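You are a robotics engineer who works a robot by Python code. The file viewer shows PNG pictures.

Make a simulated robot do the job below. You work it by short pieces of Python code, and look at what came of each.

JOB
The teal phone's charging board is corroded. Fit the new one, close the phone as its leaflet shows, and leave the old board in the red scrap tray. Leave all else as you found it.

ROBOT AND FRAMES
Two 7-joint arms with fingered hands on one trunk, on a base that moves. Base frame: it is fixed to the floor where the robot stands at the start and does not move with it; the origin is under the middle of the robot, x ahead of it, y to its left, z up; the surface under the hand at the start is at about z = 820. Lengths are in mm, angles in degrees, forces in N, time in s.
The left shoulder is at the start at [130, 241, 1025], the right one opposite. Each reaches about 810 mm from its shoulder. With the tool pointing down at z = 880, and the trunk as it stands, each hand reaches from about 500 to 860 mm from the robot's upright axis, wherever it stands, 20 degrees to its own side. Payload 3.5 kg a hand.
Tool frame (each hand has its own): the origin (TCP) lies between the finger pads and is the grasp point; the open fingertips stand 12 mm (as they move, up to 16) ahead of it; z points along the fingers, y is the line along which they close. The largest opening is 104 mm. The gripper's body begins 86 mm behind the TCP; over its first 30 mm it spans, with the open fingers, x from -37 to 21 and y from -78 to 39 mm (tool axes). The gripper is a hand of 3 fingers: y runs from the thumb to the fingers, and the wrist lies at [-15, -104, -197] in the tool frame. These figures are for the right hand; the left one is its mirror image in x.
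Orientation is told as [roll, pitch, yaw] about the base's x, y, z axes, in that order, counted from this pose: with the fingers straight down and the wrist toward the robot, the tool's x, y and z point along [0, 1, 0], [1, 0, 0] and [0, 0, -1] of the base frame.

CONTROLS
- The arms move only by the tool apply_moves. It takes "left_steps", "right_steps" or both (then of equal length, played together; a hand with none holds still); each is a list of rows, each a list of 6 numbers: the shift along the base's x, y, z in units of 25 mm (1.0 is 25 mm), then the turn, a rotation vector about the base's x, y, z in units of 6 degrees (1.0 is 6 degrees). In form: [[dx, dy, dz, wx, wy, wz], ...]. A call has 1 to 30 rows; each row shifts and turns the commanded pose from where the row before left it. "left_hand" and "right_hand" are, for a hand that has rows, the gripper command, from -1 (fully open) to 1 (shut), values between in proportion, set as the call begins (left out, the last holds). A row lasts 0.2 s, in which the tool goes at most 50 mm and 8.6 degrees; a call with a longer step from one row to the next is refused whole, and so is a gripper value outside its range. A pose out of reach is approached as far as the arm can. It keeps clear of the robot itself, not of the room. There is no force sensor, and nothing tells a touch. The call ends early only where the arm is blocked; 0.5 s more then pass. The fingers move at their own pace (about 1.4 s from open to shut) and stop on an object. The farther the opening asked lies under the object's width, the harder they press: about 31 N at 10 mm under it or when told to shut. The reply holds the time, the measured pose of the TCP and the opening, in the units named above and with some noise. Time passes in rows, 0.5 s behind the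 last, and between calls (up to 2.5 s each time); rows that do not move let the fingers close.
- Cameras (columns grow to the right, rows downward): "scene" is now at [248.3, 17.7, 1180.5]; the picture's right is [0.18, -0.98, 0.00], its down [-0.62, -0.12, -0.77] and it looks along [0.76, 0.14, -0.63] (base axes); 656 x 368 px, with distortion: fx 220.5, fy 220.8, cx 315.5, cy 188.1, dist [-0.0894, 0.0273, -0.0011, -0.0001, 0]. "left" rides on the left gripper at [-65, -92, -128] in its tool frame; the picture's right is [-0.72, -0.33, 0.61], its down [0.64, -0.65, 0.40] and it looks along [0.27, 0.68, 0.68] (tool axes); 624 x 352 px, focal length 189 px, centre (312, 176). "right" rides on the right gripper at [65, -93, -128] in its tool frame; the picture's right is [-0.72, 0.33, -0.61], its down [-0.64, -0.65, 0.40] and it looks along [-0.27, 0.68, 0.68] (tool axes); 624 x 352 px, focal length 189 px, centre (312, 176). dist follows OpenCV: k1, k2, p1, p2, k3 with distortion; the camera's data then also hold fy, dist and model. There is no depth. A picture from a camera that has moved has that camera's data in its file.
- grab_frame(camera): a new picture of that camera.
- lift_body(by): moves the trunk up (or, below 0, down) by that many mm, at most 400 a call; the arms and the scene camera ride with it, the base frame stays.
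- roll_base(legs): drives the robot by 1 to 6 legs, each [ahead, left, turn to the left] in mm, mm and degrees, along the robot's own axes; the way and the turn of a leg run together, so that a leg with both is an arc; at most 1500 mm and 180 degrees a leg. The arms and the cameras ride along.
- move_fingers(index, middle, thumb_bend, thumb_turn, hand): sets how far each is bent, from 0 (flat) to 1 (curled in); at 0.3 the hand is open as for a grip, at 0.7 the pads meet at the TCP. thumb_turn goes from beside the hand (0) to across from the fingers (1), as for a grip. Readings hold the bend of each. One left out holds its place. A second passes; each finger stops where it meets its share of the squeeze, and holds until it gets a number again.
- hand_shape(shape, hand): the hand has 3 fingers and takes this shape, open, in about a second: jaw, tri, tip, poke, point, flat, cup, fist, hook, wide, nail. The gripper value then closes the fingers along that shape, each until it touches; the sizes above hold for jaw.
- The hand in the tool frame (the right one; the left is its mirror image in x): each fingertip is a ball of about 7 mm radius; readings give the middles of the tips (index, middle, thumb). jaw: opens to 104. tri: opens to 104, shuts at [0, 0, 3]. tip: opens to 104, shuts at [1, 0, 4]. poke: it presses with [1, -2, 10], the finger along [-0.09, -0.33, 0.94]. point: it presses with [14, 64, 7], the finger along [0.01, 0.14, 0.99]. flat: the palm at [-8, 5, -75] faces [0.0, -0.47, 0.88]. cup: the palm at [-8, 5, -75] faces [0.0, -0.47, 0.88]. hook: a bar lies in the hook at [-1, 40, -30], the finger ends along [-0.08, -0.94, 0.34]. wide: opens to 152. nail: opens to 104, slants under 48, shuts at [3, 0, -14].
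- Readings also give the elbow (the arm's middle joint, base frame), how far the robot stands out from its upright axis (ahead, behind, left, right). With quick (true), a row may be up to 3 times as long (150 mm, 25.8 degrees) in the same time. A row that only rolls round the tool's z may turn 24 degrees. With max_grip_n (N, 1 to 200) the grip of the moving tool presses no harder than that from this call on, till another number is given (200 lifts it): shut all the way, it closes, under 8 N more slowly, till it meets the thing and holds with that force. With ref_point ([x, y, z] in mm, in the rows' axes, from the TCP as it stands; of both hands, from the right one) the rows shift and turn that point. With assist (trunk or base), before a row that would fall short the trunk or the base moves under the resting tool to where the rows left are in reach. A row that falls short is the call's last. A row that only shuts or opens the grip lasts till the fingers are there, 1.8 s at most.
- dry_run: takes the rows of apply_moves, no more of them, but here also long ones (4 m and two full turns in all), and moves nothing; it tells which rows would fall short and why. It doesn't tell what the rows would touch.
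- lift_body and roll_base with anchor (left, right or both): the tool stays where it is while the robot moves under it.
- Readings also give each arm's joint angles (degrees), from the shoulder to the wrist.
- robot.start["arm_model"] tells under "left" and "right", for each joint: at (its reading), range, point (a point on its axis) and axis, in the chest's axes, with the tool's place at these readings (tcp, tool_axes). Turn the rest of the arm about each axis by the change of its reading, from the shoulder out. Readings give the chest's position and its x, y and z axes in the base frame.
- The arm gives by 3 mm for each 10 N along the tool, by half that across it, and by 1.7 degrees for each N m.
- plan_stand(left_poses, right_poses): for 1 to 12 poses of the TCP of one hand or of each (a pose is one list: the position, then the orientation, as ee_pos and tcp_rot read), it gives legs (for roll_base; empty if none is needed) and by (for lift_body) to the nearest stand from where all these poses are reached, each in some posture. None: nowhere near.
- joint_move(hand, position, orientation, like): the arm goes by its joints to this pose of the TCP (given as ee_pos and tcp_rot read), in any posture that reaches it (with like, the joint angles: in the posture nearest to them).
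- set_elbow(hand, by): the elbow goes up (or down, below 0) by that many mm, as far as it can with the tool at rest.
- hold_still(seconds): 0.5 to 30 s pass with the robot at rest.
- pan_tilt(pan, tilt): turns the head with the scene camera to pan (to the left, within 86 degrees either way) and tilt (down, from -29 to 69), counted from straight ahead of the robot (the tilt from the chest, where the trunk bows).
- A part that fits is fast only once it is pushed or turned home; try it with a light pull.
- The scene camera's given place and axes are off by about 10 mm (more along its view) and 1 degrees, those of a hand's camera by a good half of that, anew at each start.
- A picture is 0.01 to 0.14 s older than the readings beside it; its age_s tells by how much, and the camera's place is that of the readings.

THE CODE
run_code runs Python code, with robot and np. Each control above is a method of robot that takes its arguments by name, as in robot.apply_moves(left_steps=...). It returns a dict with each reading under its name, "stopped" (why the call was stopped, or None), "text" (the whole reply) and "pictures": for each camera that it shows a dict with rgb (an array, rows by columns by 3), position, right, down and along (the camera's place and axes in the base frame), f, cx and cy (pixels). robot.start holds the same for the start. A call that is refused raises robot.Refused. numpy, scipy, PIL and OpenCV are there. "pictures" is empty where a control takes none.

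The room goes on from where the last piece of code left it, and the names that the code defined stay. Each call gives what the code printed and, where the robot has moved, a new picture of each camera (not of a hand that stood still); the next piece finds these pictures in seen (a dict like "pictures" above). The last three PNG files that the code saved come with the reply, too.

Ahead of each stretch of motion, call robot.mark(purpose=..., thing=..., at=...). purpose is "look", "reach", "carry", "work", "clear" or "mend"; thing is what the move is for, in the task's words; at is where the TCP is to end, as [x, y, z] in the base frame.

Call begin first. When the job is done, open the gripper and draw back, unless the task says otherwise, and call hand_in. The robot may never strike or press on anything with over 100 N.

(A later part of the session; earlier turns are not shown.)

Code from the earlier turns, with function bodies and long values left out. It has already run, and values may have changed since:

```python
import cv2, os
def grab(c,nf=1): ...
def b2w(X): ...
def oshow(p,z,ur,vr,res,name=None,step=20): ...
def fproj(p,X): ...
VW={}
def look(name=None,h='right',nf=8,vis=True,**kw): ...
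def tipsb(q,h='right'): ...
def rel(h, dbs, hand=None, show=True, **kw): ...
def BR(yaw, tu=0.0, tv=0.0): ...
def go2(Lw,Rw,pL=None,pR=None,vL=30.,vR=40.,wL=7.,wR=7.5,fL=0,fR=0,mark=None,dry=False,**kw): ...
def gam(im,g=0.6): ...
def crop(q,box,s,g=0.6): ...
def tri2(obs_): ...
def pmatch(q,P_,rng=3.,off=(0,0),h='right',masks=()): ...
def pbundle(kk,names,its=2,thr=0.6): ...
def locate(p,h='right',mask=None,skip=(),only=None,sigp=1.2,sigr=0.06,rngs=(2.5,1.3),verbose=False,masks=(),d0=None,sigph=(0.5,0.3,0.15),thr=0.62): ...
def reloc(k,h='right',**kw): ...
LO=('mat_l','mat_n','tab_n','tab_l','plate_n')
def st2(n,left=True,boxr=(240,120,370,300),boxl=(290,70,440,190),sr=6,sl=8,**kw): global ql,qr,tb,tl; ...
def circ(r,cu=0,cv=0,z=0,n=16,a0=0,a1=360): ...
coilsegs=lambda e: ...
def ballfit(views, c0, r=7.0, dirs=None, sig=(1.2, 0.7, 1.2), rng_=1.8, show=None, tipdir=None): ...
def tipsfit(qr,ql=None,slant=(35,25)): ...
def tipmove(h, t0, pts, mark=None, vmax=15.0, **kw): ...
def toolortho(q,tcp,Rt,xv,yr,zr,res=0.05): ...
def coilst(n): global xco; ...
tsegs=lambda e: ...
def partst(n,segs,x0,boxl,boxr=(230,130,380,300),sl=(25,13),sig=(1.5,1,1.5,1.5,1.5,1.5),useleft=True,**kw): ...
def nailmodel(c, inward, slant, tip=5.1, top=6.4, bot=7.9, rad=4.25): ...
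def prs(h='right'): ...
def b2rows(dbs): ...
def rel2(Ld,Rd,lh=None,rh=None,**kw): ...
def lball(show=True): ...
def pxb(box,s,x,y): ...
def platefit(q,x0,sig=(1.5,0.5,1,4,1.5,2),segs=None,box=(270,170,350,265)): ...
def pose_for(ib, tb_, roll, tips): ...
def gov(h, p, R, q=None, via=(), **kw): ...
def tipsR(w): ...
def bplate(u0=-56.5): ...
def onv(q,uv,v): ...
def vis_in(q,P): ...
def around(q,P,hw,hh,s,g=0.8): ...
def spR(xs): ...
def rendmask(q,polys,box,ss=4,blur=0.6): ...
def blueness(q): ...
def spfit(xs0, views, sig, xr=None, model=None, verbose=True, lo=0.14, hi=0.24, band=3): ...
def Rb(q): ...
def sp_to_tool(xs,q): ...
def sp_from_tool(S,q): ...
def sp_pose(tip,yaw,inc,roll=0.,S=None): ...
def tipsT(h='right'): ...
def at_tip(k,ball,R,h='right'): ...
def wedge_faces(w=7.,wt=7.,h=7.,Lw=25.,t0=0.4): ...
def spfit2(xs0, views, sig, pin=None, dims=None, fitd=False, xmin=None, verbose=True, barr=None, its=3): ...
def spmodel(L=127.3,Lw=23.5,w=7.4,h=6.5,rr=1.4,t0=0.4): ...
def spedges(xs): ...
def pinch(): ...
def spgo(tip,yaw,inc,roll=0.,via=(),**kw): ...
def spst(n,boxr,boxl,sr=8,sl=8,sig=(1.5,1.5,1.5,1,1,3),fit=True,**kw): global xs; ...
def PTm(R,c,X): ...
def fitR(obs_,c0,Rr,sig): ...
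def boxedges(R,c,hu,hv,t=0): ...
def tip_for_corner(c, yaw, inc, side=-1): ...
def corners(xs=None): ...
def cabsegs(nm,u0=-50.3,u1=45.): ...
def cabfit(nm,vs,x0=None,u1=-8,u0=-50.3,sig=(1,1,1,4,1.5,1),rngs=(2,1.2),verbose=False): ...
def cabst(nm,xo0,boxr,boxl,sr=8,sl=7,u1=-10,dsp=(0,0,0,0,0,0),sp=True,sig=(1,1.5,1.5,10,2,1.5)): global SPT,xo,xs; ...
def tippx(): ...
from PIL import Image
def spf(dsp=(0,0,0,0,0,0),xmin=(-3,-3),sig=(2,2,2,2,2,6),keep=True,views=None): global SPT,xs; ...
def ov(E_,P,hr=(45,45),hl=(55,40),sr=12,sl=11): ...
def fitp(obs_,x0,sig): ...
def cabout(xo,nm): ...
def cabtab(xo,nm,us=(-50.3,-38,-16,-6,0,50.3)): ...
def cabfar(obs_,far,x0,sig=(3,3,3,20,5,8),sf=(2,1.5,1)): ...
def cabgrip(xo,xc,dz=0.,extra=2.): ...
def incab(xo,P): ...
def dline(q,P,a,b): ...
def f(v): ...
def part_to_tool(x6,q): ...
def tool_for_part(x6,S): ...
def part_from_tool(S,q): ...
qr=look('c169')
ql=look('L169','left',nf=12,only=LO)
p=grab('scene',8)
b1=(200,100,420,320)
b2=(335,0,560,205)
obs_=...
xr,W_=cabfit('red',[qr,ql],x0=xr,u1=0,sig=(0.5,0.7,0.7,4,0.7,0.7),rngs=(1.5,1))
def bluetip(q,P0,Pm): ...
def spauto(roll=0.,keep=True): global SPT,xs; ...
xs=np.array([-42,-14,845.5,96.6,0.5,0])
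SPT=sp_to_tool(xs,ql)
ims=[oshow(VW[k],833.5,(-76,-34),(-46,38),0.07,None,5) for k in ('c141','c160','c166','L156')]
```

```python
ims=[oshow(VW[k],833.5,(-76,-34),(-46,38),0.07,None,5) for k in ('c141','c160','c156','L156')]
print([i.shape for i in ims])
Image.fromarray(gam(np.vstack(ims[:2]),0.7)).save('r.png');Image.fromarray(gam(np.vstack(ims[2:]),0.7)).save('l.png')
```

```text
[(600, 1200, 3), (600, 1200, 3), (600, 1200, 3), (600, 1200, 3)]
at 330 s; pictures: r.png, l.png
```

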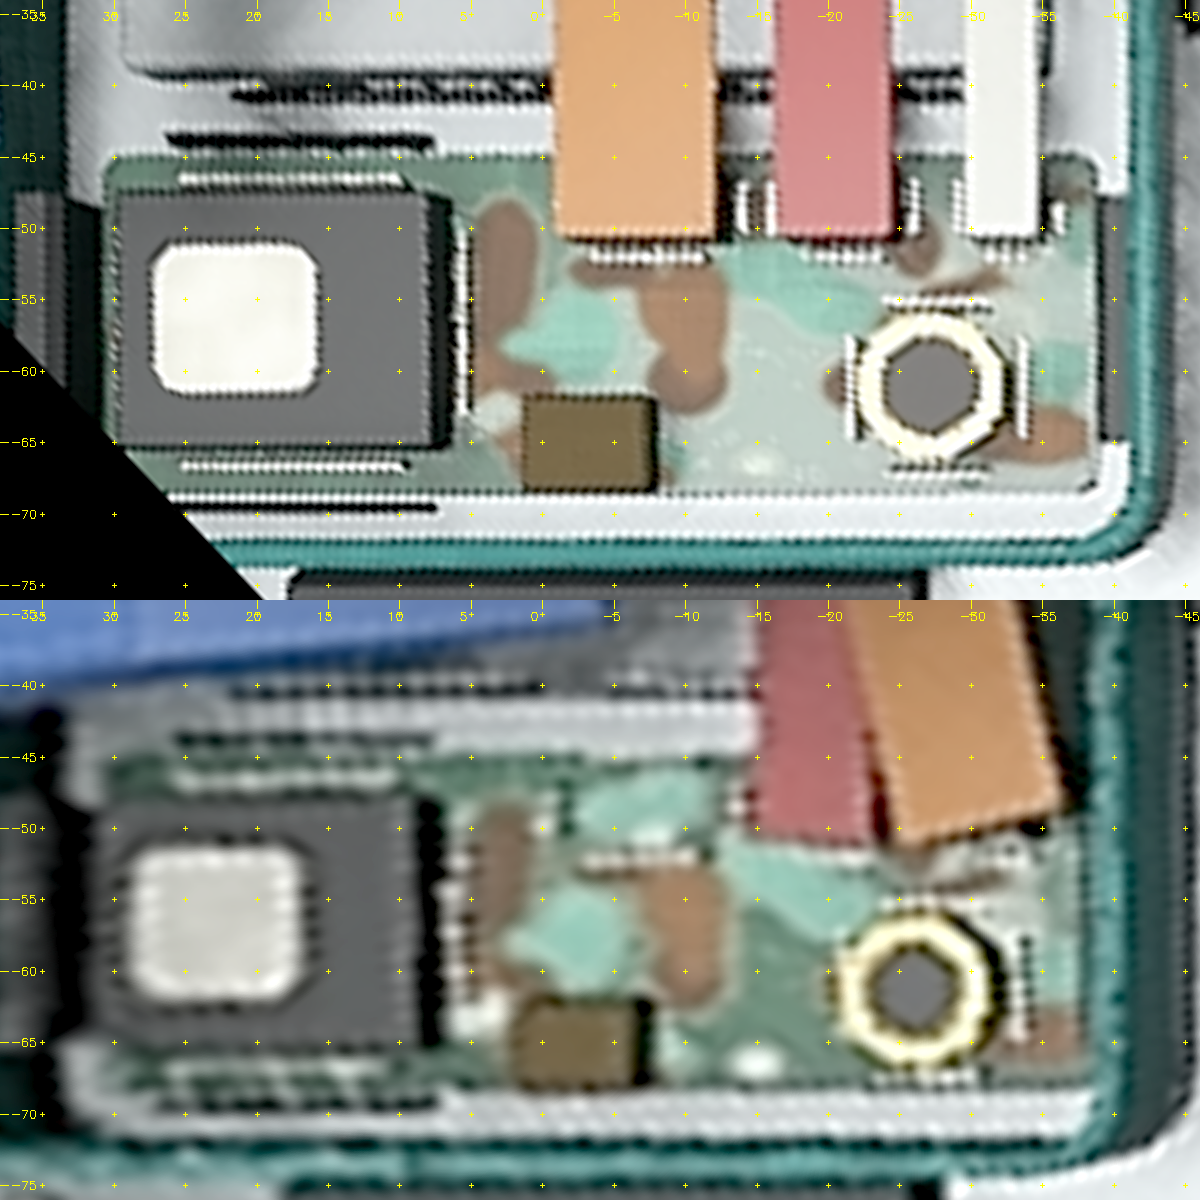

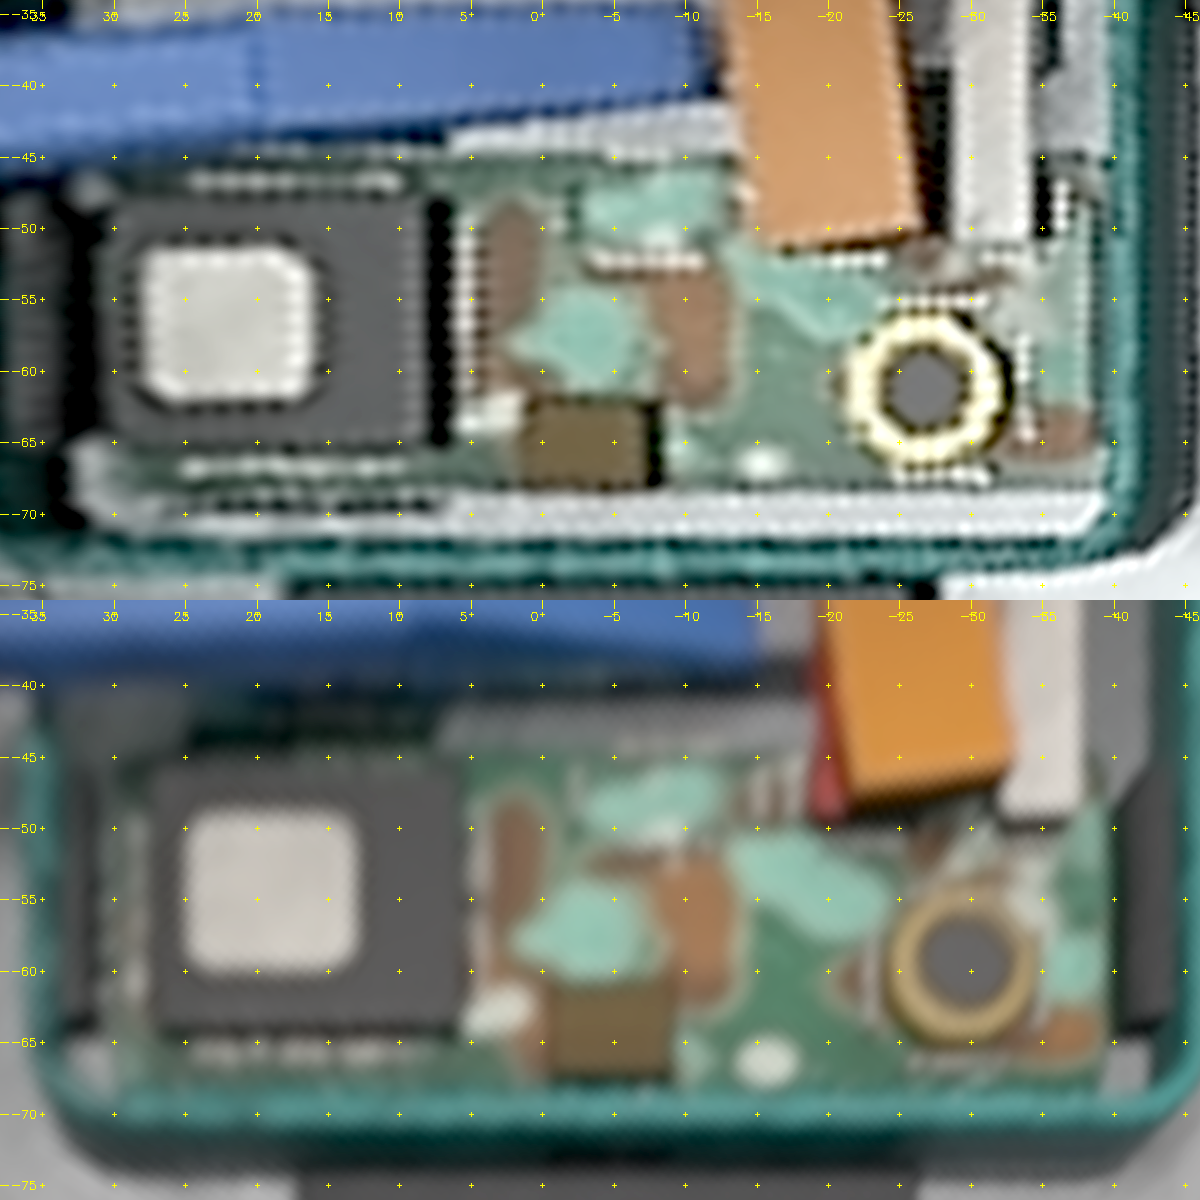

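```python
pL=(ql['tcp'],ql['Rt']);pR=(qr['tcp'],qr['Rt'])
r=go2([sp_pose((-56.5,-18.5,845),88,4),sp_pose((-56.5,-19.5,837.2),86,7)],[(b2w(np.array([3,-63,854.])),BR(90)),(b2w(np.array([5,-50.3,854.])),BR(90))],pL=pL,pR=pR,vL=6,vR=8,wL=4,mark=('reach','red cable','left'))
st2(170,boxr=(230,110,350,230),boxl=(350,70,490,180),sr=9,sl=8);spauto()
xr,W_=cabfit('red',[qr,ql],x0=xr,u1=0,sig=(0.5,0.7,0.7,4,0.7,0.7),rngs=(1.5,1))
ov(spedges(xs)+cabout(xr,'red'),(-45,-15,838),hr=(45,40),sr=11,hl=(55,40),sl=10)
```

```text
t 330.7 stopped None
  left [578.4, 233.0, 854.7] [7.8, -6.3, 18.9] w 0.0 jaw q [121.2, 20.4, -98.5, 127.2, 58.4, -99.7, 105.1]
  right [673.3, 123.5, 854.8] [0.0, 0.1, 109.5] w 3.7 jaw q [110.6, 34.4, -88.4, 89.9, 115.7, -64.1, -41.7]
   lines 174 patches ['scrNL', 'scrNR', 'tph_nr', 'binp'] ph [0.13 0.43 0.02] sd [0.15 0.13 0.14]
look c170 tcp(b) [  5.52 -50.63 855.09] rpy [-0.02  0.18 90.18] | cam [  6.23 -50.79 855.31] | read [  6.67 -51.58 854.8 ] d [-0.74  0.01 -0.14 -0.03  0.05 -0.07]
R tips [[-0.3, -43.1, 850.8], [5.4, -60.1, 852.1]] w 3.7 [0.69, 0.69, 0.68, 1.0]
   lines 130 patches ['scrNL', 'scrNR', 'blue', 'bLi', 'bmod', 'binp'] ph [0.33 0.12 0.01] sd [0.13 0.19 0.14]
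look L170 tcp(b) [-47.52  83.6  856.72] rpy [ 7.73 -6.25 -0.39] | cam [-48.16  81.91 855.92] | read [-46.82  83.08 854.7 ] d [ 0.04  1.8   0.78  0.01 -0.01  0.  ]
L tip [-41.7  78.6 852.7] [-5.5, 5.4, 3.9]
auto [-56.5 -20.3 837.9  86.4   6.4   0. ] [0.26, 0.26] 106.4 | pred [-57.  -20.  838.   86.1   7.   -0.3]
spudger [-56.15 -20.68 837.34  86.6    7.65  -4.22] sd [0.03 0.03 0.05 0.07 0.11 0.45] cost 373
[[-52.67, -20.92, 837.59], [-59.63, -20.44, 837.08]]
red [  0.86 -20.42 840.17 -12.64  -0.89  -6.5 ] near [-49.12 -14.72 839.39] far [ 50.83 -26.11 840.95]
r.png (221, 124, 311, 204) 11
l.png (363, 93, 473, 173) 10
at 331 s; pictures: scene, right, left, r.png, l.png
```

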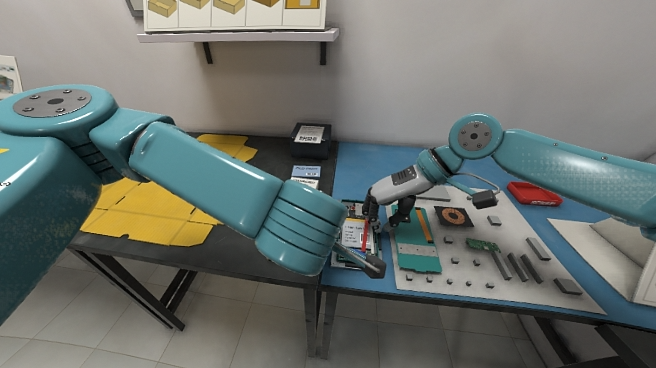

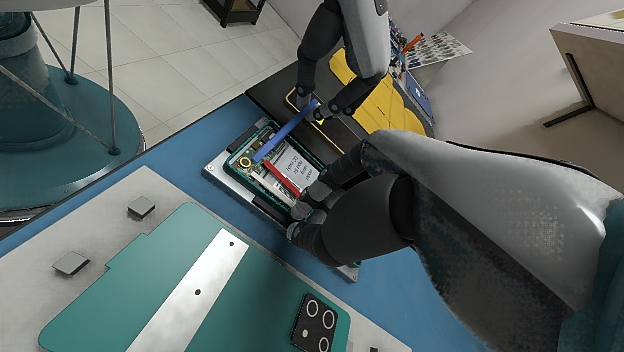

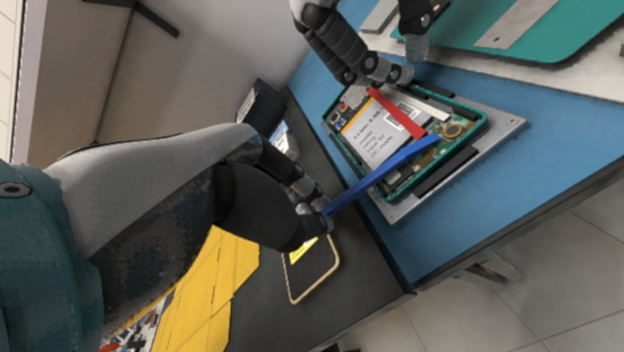

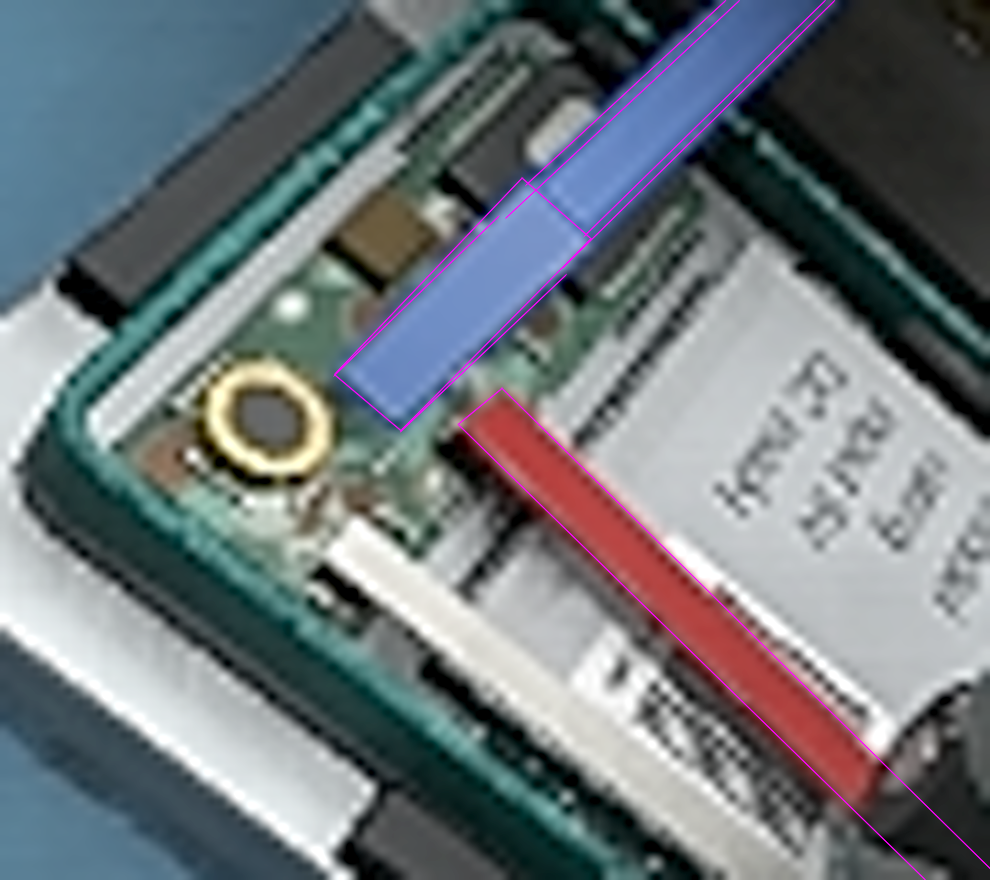

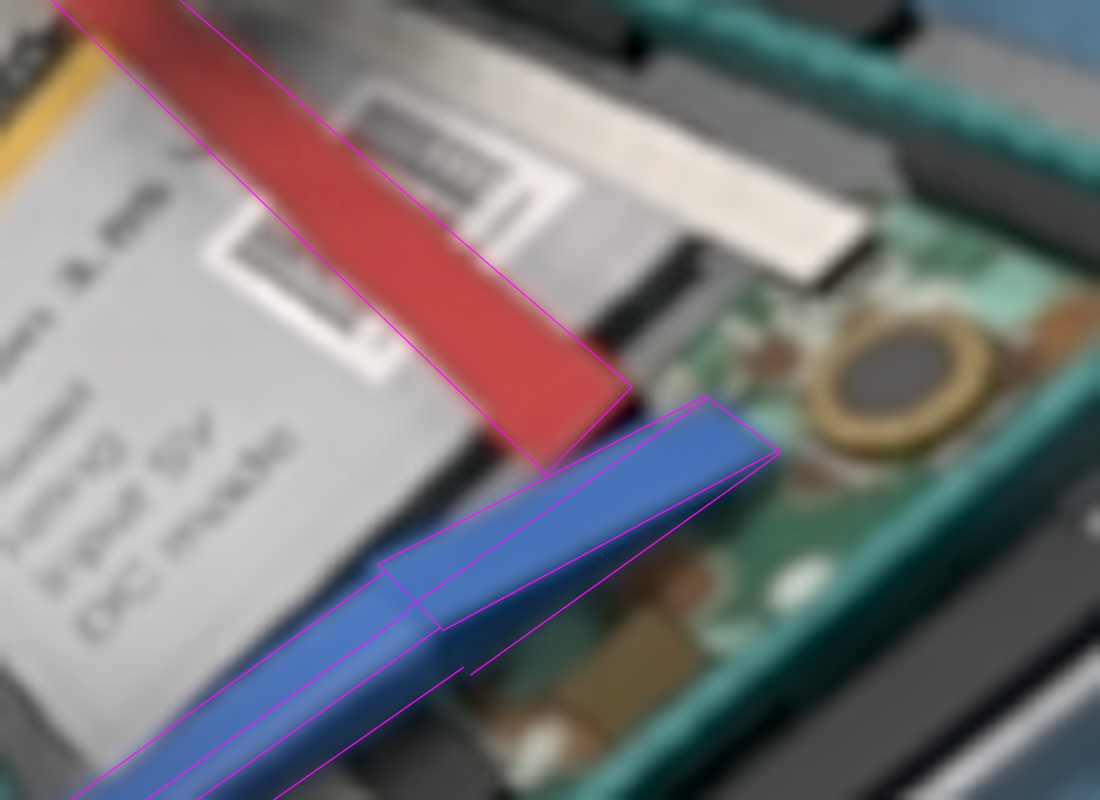

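```python
spgo((-47.9,-20,835.9),85,7.5,roll=-2,via=[((-55.5,-20.3,835.9),85.5,7.5,-2)],vmax=2.5,mark=('work','red cable'))
st2(171,boxr=(230,110,350,230),boxl=(350,70,490,180),sr=9,sl=8);spf()
xr,W_=cabfit('red',[qr,ql],x0=np.array(xr)+[4,-0.4,-0.8,10,-1,0],u1=0,sig=(1.5,1,1,8,1,1.5),rngs=(3,1.5,1));cabtab(xr,'red')
ov(spedges(xs)+cabout(xr,'red'),(-35,-15,838),hr=(45,40),sr=11,hl=(70,55),sl=8)
```

```text
t 332.3 [-35.92  84.57 852.8 ] [7.4, -4.0, 17.6] w 0.0 [[-5.5, 5.4, 3.9], [11.3, 6.5, 4.3], [-0.1, -11.0, 2.3]] [0.7, 0.7, 0.67, 1.0]
   lines 175 patches ['scrNL', 'scrNR', 'tph_nr', 'binp'] ph [0.1  0.38 0.01] sd [0.15 0.12 0.14]
look c171 tcp(b) [  5.35 -50.36 854.67] rpy [ 0.01  0.18 90.18] | cam [  6.   -50.58 855.1 ] | read [  6.42 -51.39 854.5 ] d [-0.73  0.13 -0.33 -0.04  0.04 -0.09]
R tips [[-0.5, -42.8, 850.3], [5.3, -59.9, 851.7]] w 3.7 [0.69, 0.69, 0.68, 1.0]
   lines 132 patches ['scrNL', 'scrNR', 'blue', 'dark', 'bLi', 'bmod', 'binp'] ph [0.33 0.12 0.02] sd [0.13 0.18 0.12]
look L171 tcp(b) [-36.69  84.2  854.23] rpy [ 7.49 -3.89 -1.68] | cam [-36.7   85.1  852.79] | read [-35.92  84.57 852.8 ] d [ 0.22 -0.78  1.45 -0.01 -0.01 -0.04]
L tip [-31.1  79.1 850. ] [-5.5, 5.4, 3.9]
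pred    [-48.48 -19.91 835.62  84.99   7.28  -1.86]
spudger [-50.15 -19.53 835.97  84.12   6.87  -1.03] sd [0.03 0.03 0.05 0.07 0.12 0.44] cost 423
[[-46.67, -19.89, 836.04], [-53.63, -19.16, 835.91]]
red [  4.19 -21.21 839.77  -6.16  -1.79  -6.38] near [-45.78 -15.62 838.2 ] far [ 54.15 -26.79 841.35]
-50.3 [[-45.3, -11.8, 837.8], [-46.2, -19.5, 838.6]]
-38 [[-33.1, -13.1, 838.2], [-34.0, -20.8, 839.0]]
-16 [[-11.3, -15.6, 838.9], [-12.2, -23.3, 839.7]]
-6 [[-1.3, -16.7, 839.2], [-2.2, -24.4, 840.0]]
0 [[4.6, -17.4, 839.4], [3.7, -25.1, 840.2]]
50.3 [[54.6, -22.9, 840.9], [53.7, -30.6, 841.8]]
r.png (230, 131, 320, 211) 11
l.png (345, 75, 485, 185) 8
at 332 s; pictures: scene, left, r.png, l.png
```

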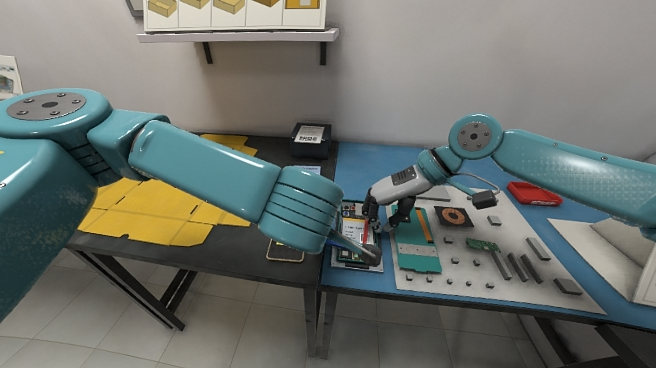

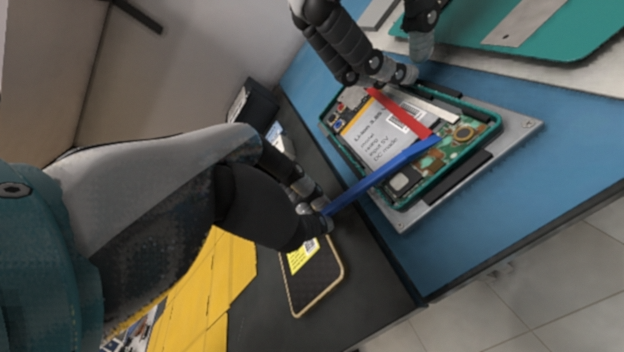

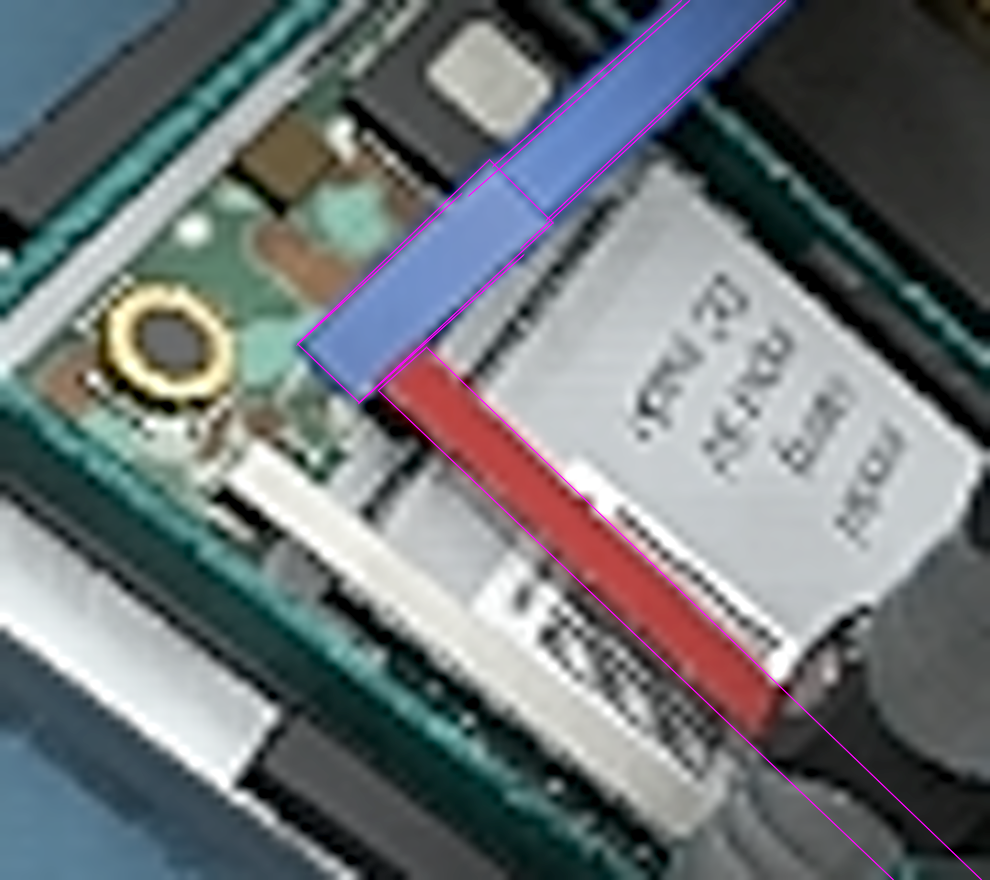

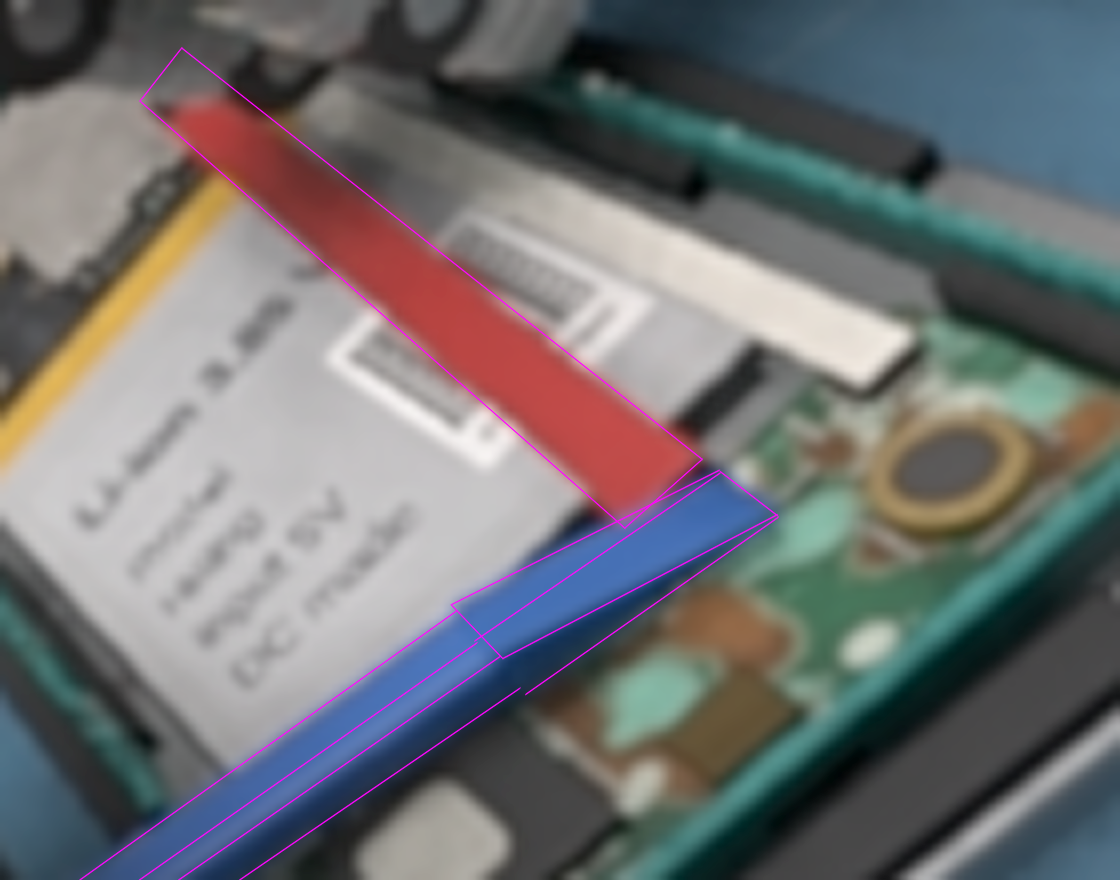

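```python
SPT=sp_to_tool(xs+np.array([1.2,0,0,0.7,0,0]),ql)
pL=(ql['tcp'],ql['Rt']);pR=(qr['tcp'],qr['Rt'])
t1=tip_for_corner((-41.8,-27.8,838.8),62,20)
r=go2([sp_pose((-49.5,-20.5,842),82,10),sp_pose((-46,-24.5,842.5),66,18),sp_pose(t1,62,20)],[(b2w(np.array([5,-50.4,850.6])),BR(90))],pL=pL,pR=pR,vL=14,vR=1.2,wL=5,mark=('reach','white cable','left'))
st2(172,boxr=(230,110,350,230),boxl=(350,70,490,180),sr=9,sl=8);spauto()
ov(spedges(xs)+cabout(xr,'red'),(-42,-24,838),hr=(35,35),sr=14,hl=(45,35),sl=12)
```

```text
t 334.2 stopped None
  left [633.5, 227.1, 879.8] [20.9, -3.9, -6.1] w 0.0 jaw q [125.2, 18.9, -99.9, 116.0, 57.8, -86.1, 71.2]
  right [673.6, 124.1, 852.1] [0.1, 0.0, 109.4] w 3.7 jaw q [111.1, 34.5, -89.8, 89.9, 116.6, -63.0, -42.3]
   lines 174 patches ['lab', 'lab2', 'scrNR', 'tph_nr'] ph [0.05 0.35 0.  ] sd [0.15 0.12 0.14]
look c172 tcp(b) [  5.41 -50.8  851.83] rpy [ 0.12 -0.03 90.11] | cam [  5.91 -50.53 851.86] | read [  7.15 -51.11 852.1 ] d [-0.29 -0.39  0.01 -0.02  0.    0.05]
R tips [[-0.5, -43.4, 847.8], [5.3, -60.3, 848.8]] w 3.7 [0.7, 0.69, 0.68, 1.0]
   lines 134 patches ['scrNL', 'scrNR', 'blue', 'bLi', 'binp'] ph [0.44 0.13 0.  ] sd [0.14 0.18 0.13]
look L172 tcp(b) [  4.29  60.01 880.38] rpy [ 20.87  -3.86 -25.34] | cam [  4.77  59.85 879.01] | read [  3.25  59.35 879.8 ] d [-0.53 -0.03  1.32 -0.01 -0.03  0.01]
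L tip [  7.9  54.2 875.1] [-5.5, 5.4, 3.9]
auto [-41.2 -26.  837.8  63.4  19.5   0. ] [0.3, 0.3] 105.4 | pred [-44.2 -24.5 838.6  61.9  20.2  -0.3]
spudger [-40.95 -26.49 836.77  64.41  21.28   2.36] sd [0.04 0.03 0.05 0.06 0.09 0.52] cost 269
[[-37.77, -27.95, 836.63], [-44.13, -25.03, 836.9]]
r.png (231, 135, 301, 205) 14
l.png (388, 101, 478, 171) 12
at 334 s; pictures: scene, left, r.png, l.png
```

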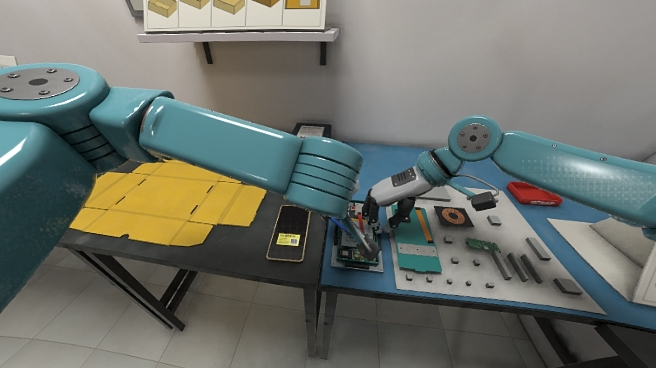

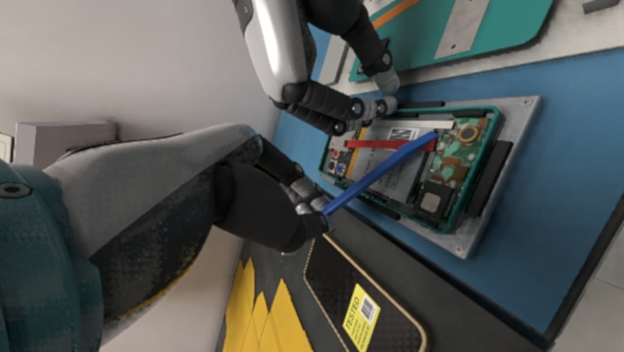

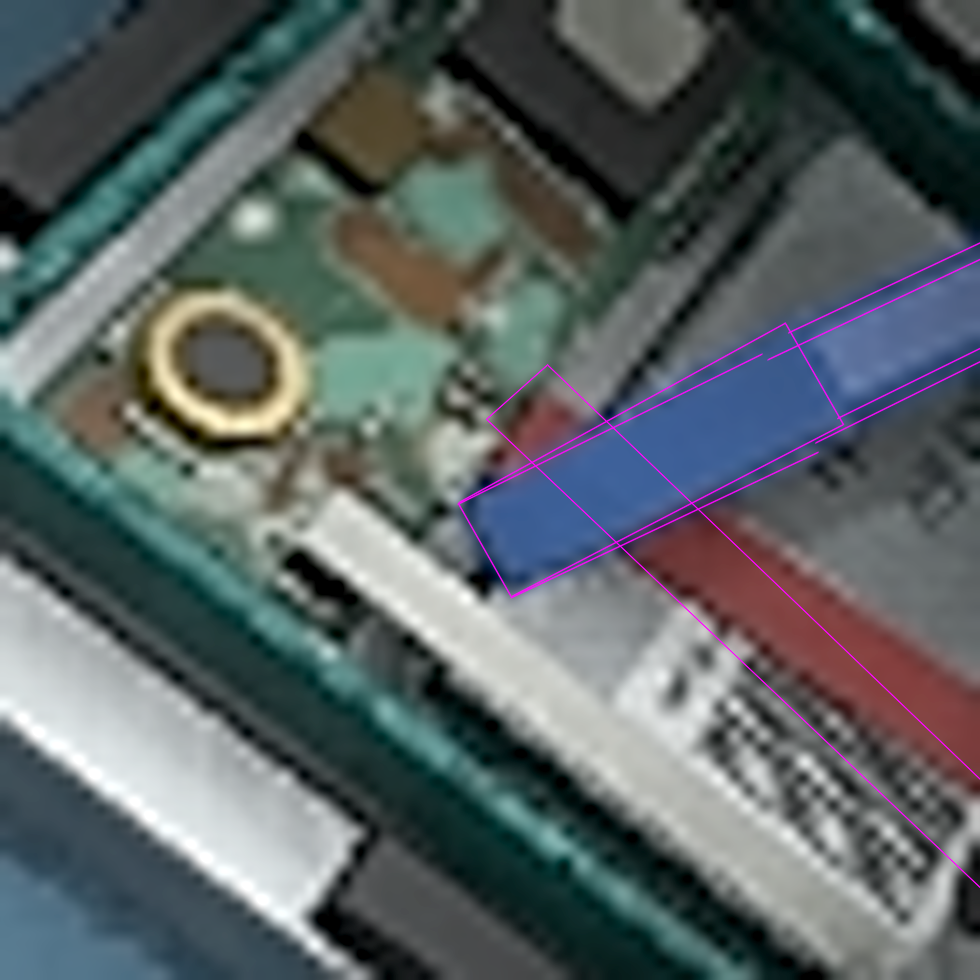

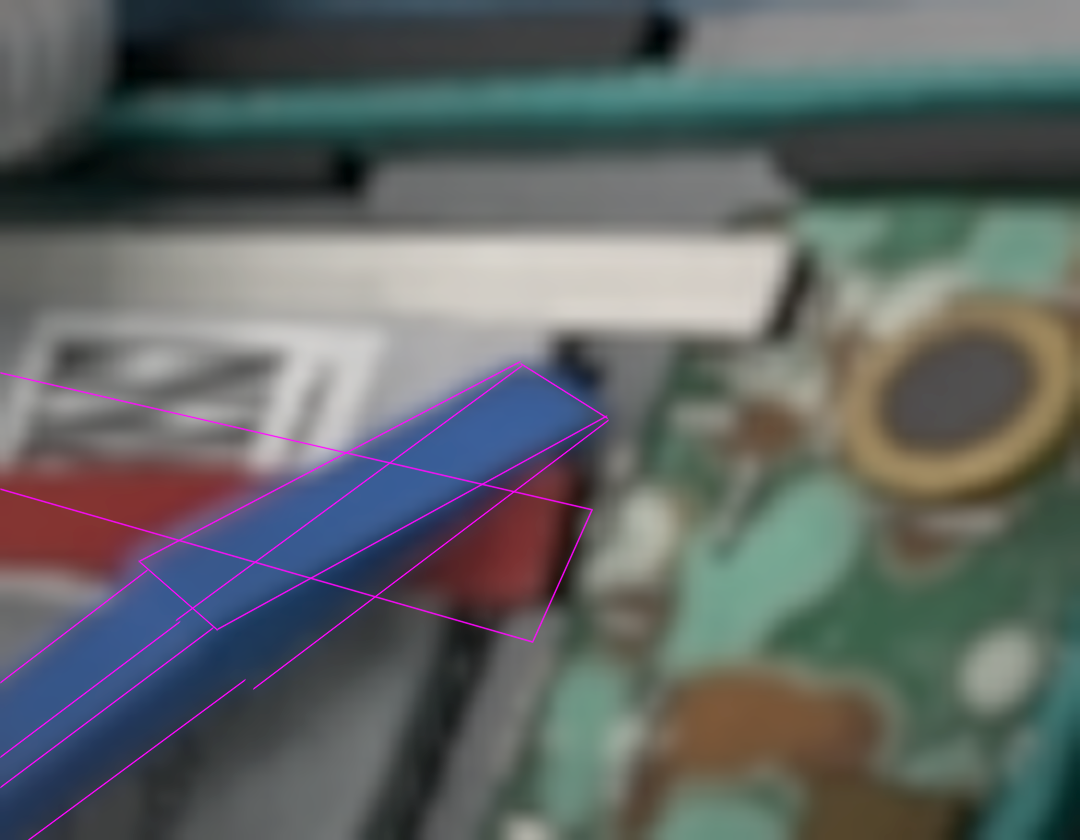

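```python
Image.fromarray(crop(ql,(310,90,510,240),6,0.8)).save('l.png')
Image.fromarray(crop(qr,(225,130,385,290),7,0.7)).save('r.png')
```

```text
at 334 s; pictures: l.png, r.png
```

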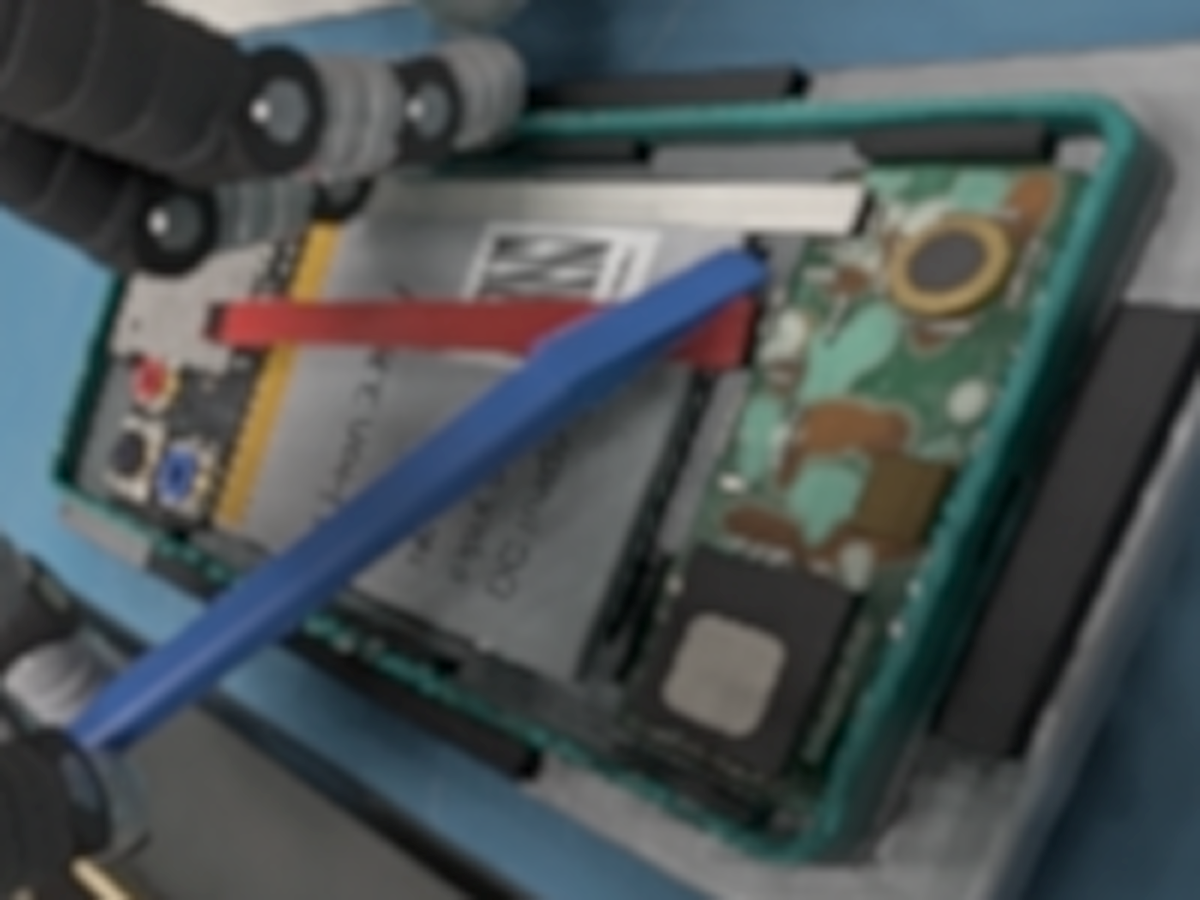

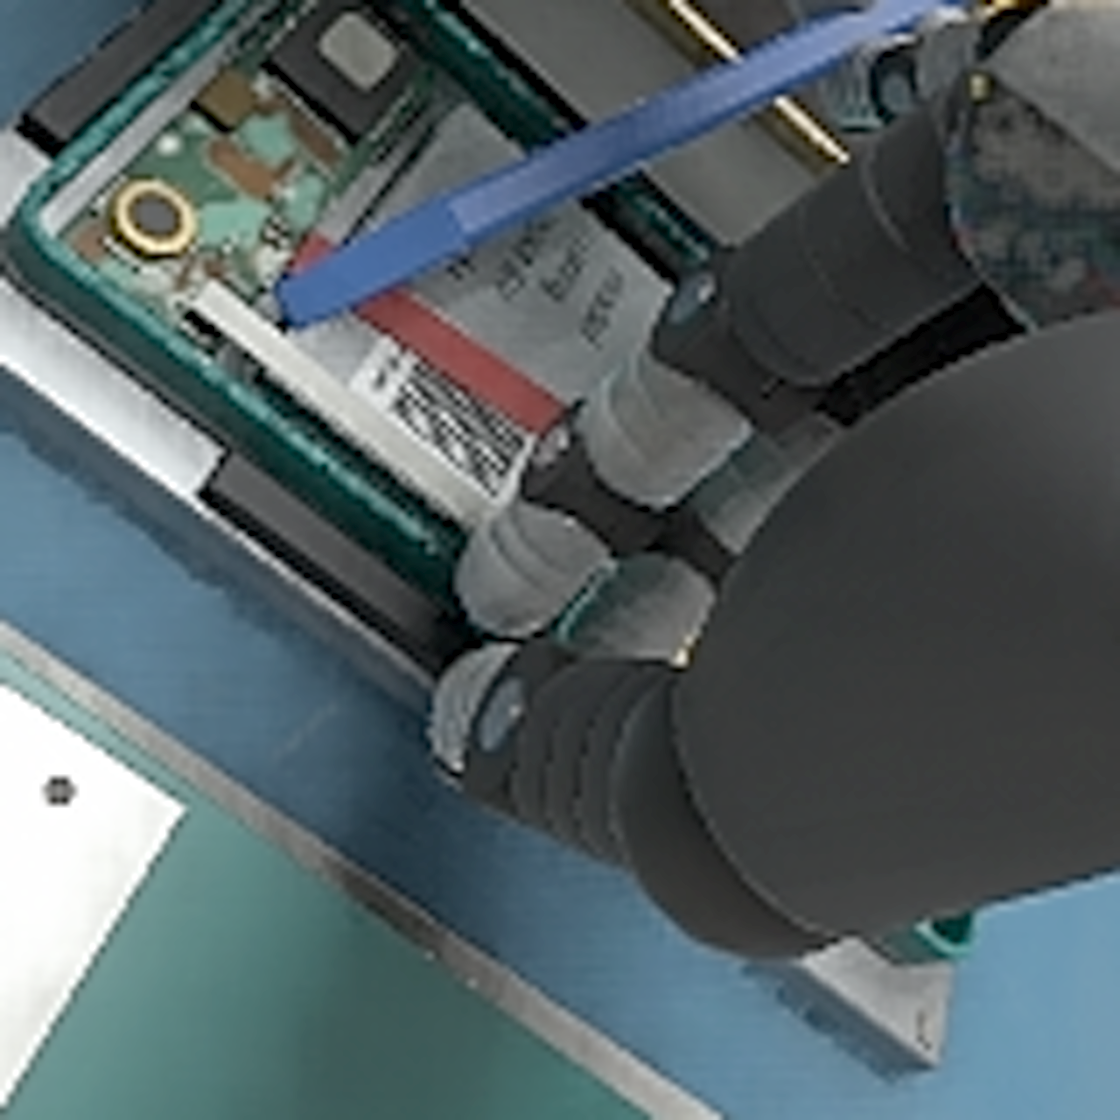

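```python
b1=(225,130,385,290);b2=(310,90,510,240)
obs_=[(qr,pxb(b1,7,316,235),(-50.3,3.9,0)),(ql,pxb(b2,6,742,370),(-50.3,3.9,0)),(ql,pxb(b2,6,212,305),(50.3,-3.9,0)),(ql,pxb(b2,6,200,345),(50.3,3.9,0)),(ql,pxb(b2,6,757,297),(-50.3,-3.9,0))]
xr=fitp(obs_,[6.5,-13.5,839.8,0,-2.2,6],(5,5,0.7,5,0.7,5));cabtab(xr,'red',(-50.3,0,50.3))
c0=corners()[0]
spgo(tip_for_corner((-41.9,-29.2,836.2),63,20),63,20,via=[(xs[:3]+[0,0,1.5],64,21),(tip_for_corner((-41.7,-28,838),63,20),63,20)],vmax=2.5,mark=('reach','white cable'))
st2(173,boxr=(230,110,350,230),boxl=(350,70,490,180),sr=9,sl=8);spf()
ov(spedges(xs)+cabout(xr,'red'),(-42,-26,838),hr=(30,30),sr=16,hl=(40,30),sl=14)
```

```text
fit [  5.7  -12.58 838.1   -1.37  -0.9    6.26] res [-1.1 -0.4 -0.5 -0.5 -0.6 -0.1 -0.1 -0.1 -0.   0.6]
-50.3 [[-44.7, -14.2, 837.2], [-43.9, -21.9, 837.4]]
0 [[5.3, -8.7, 838.0], [6.1, -16.5, 838.2]]
50.3 [[55.3, -3.2, 838.8], [56.1, -11.0, 839.0]]
t 335.5 [  2.98  57.96 875.6 ] [19.3, -6.1, -8.0] w 0.0 [[-5.5, 5.4, 3.9], [10.8, 6.5, 4.0], [-1.2, -10.6, 2.2]] [0.7, 0.7, 0.67, 1.0]
   lines 174 patches ['lab', 'lab2', 'scrNR', 'tph_nr'] ph [0.05 0.35 0.  ] sd [0.15 0.12 0.14]
look c173 tcp(b) [  5.7  -50.85 851.91] rpy [ 0.07 -0.02 90.1 ] | cam [  6.17 -50.73 852.19] | read [  7.43 -51.21 852.4 ] d [-0.33 -0.24 -0.24 -0.02  0.    0.04]
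R tips [[-0.2, -42.4, 847.7], [5.6, -60.4, 848.9]] w 3.2 [0.7, 0.69, 0.68, 1.0]
   lines 139 patches ['scrNL', 'scrNR', 'blue', 'bLi', 'binp'] ph [0.82 0.2  0.05] sd [0.14 0.19 0.12]
look L173 tcp(b) [  2.78  57.68 878.44] rpy [ 19.29  -6.   -27.28] | cam [  3.35  57.6  877.15] | read [  2.98  57.96 875.6 ] d [-0.63  0.    1.32  0.    0.02 -0.06]
L tip [  6.3  51.5 873.5] [-5.5, 5.4, 3.9]
pred    [-44.7  -28.89 837.41  63.14  19.7    0.08]
spudger [-44.74 -28.76 836.7   62.84  19.92  -2.18] sd [0.03 0.03 0.05 0.06 0.09 0.51] cost 332
[[-41.65, -30.39, 836.82], [-47.83, -27.12, 836.57]]
r.png (234, 141, 294, 201) 16
l.png (388, 106, 468, 166) 14
at 335 s; pictures: scene, r.png, l.png
```

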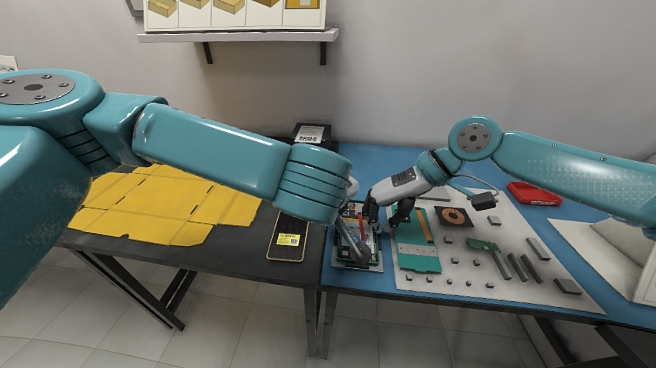

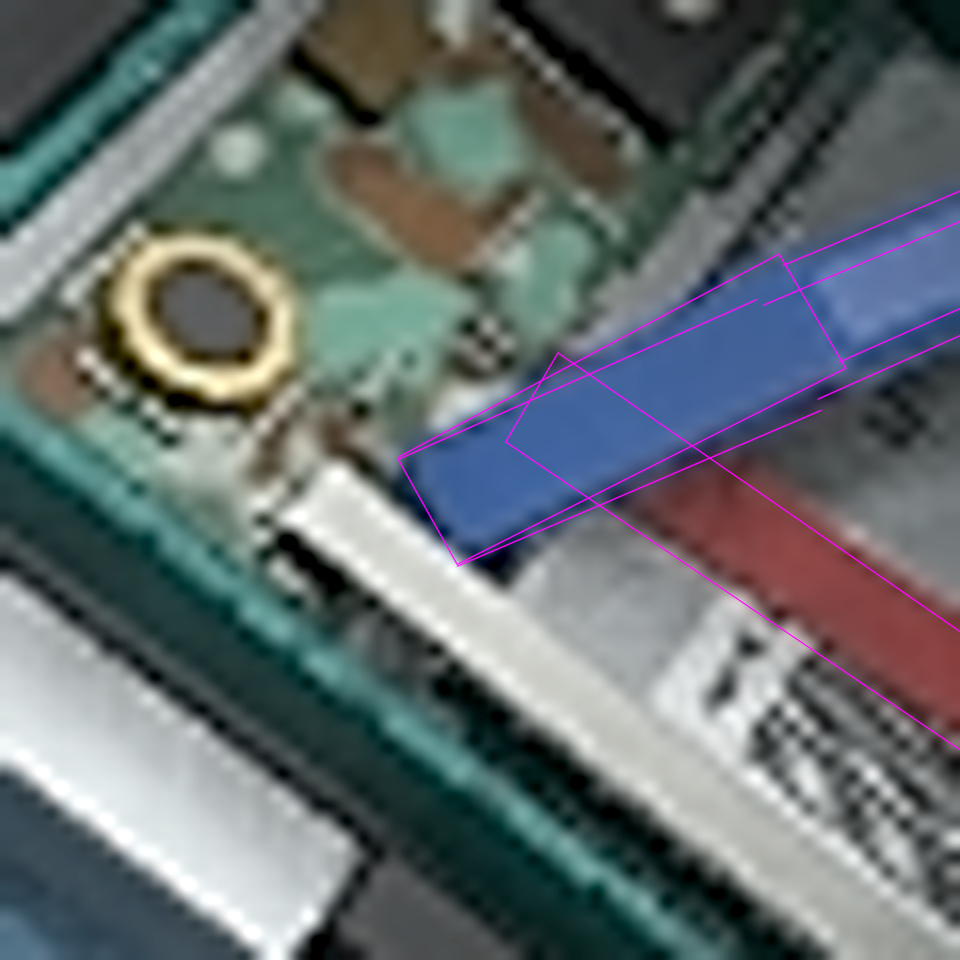

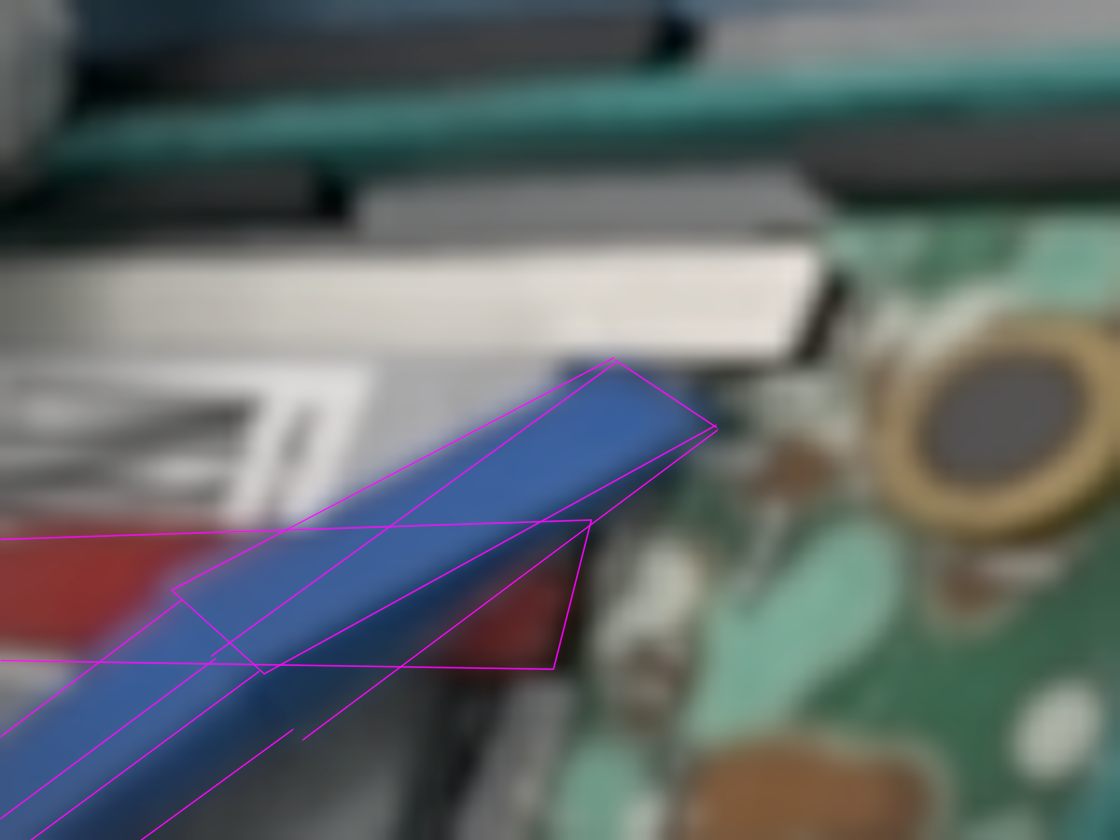

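```python
robot.mark(purpose='work',thing='white cable',at=[float(v) for v in ql['tcp']+[1,-2,-2]])
rel('left',[(0,0.9,-0.5),(0,0,-1.3),(0,0,0),(-0.2,-1.6,-0.1),(-0.2,-1.6,0)])
st2(174,boxr=(230,110,350,230),boxl=(350,70,490,180),sr=9,sl=8);spf(xmin=(4,4),sig=(1.5,0.7,1.5,1,1,3),keep=False)
ov(spedges(xs),(-42,-26,838),hr=(30,30),sr=16,hl=(40,30),sl=14)
```

```text
t 337.0 stop None [  3.1   55.59 874.5 ] [19.3, -6.1, -8.0] w 0.0 [[-5.5, 5.2, 3.7], [10.8, 6.5, 4.0], [-0.9, -10.5, 2.0]]
   lines 174 patches ['lab', 'lab2', 'scrNR', 'tph_nr'] ph [0.05 0.35 0.  ] sd [0.15 0.12 0.15]
look c174 tcp(b) [  5.21 -50.89 852.67] rpy [ 0.12 -0.02 90.16] | cam [  5.99 -50.9  851.68] | read [  6.14 -52.78 852.3 ] d [-0.75 -0.14  1.07 -0.04  0.01 -0.02]
R tips [[-0.4, -42.7, 847.3], [5.1, -60.4, 849.7]] w 2.9 [0.68, 0.69, 0.68, 1.0]
   lines 137 patches ['scrNL', 'scrNR', 'blue', 'bLi', 'binp'] ph [0.7  0.16 0.03] sd [0.14 0.18 0.11]
look L174 tcp(b) [  2.31  54.98 876.81] rpy [ 19.29  -5.95 -27.29] | cam [  2.24  55.16 875.33] | read [  3.1   55.59 874.5 ] d [ 0.08 -0.09  1.48 -0.   -0.   -0.03]
L tip [  5.6  48.8 872.1] [-5.5, 5.2, 3.7]
pred    [-45.26 -31.43 835.06  62.82  19.92  -2.12]
spudger [-44.8  -29.57 835.87  62.64  19.92  -1.94] sd [0.12 0.22 0.18 0.06 0.12 0.54] cost 227
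[[-41.71, -31.21, 835.98], [-47.89, -27.93, 835.75]]
r.png (234, 142, 294, 202) 16
l.png (385, 109, 465, 169) 14
at 337 s; pictures: scene, r.png, l.png
```

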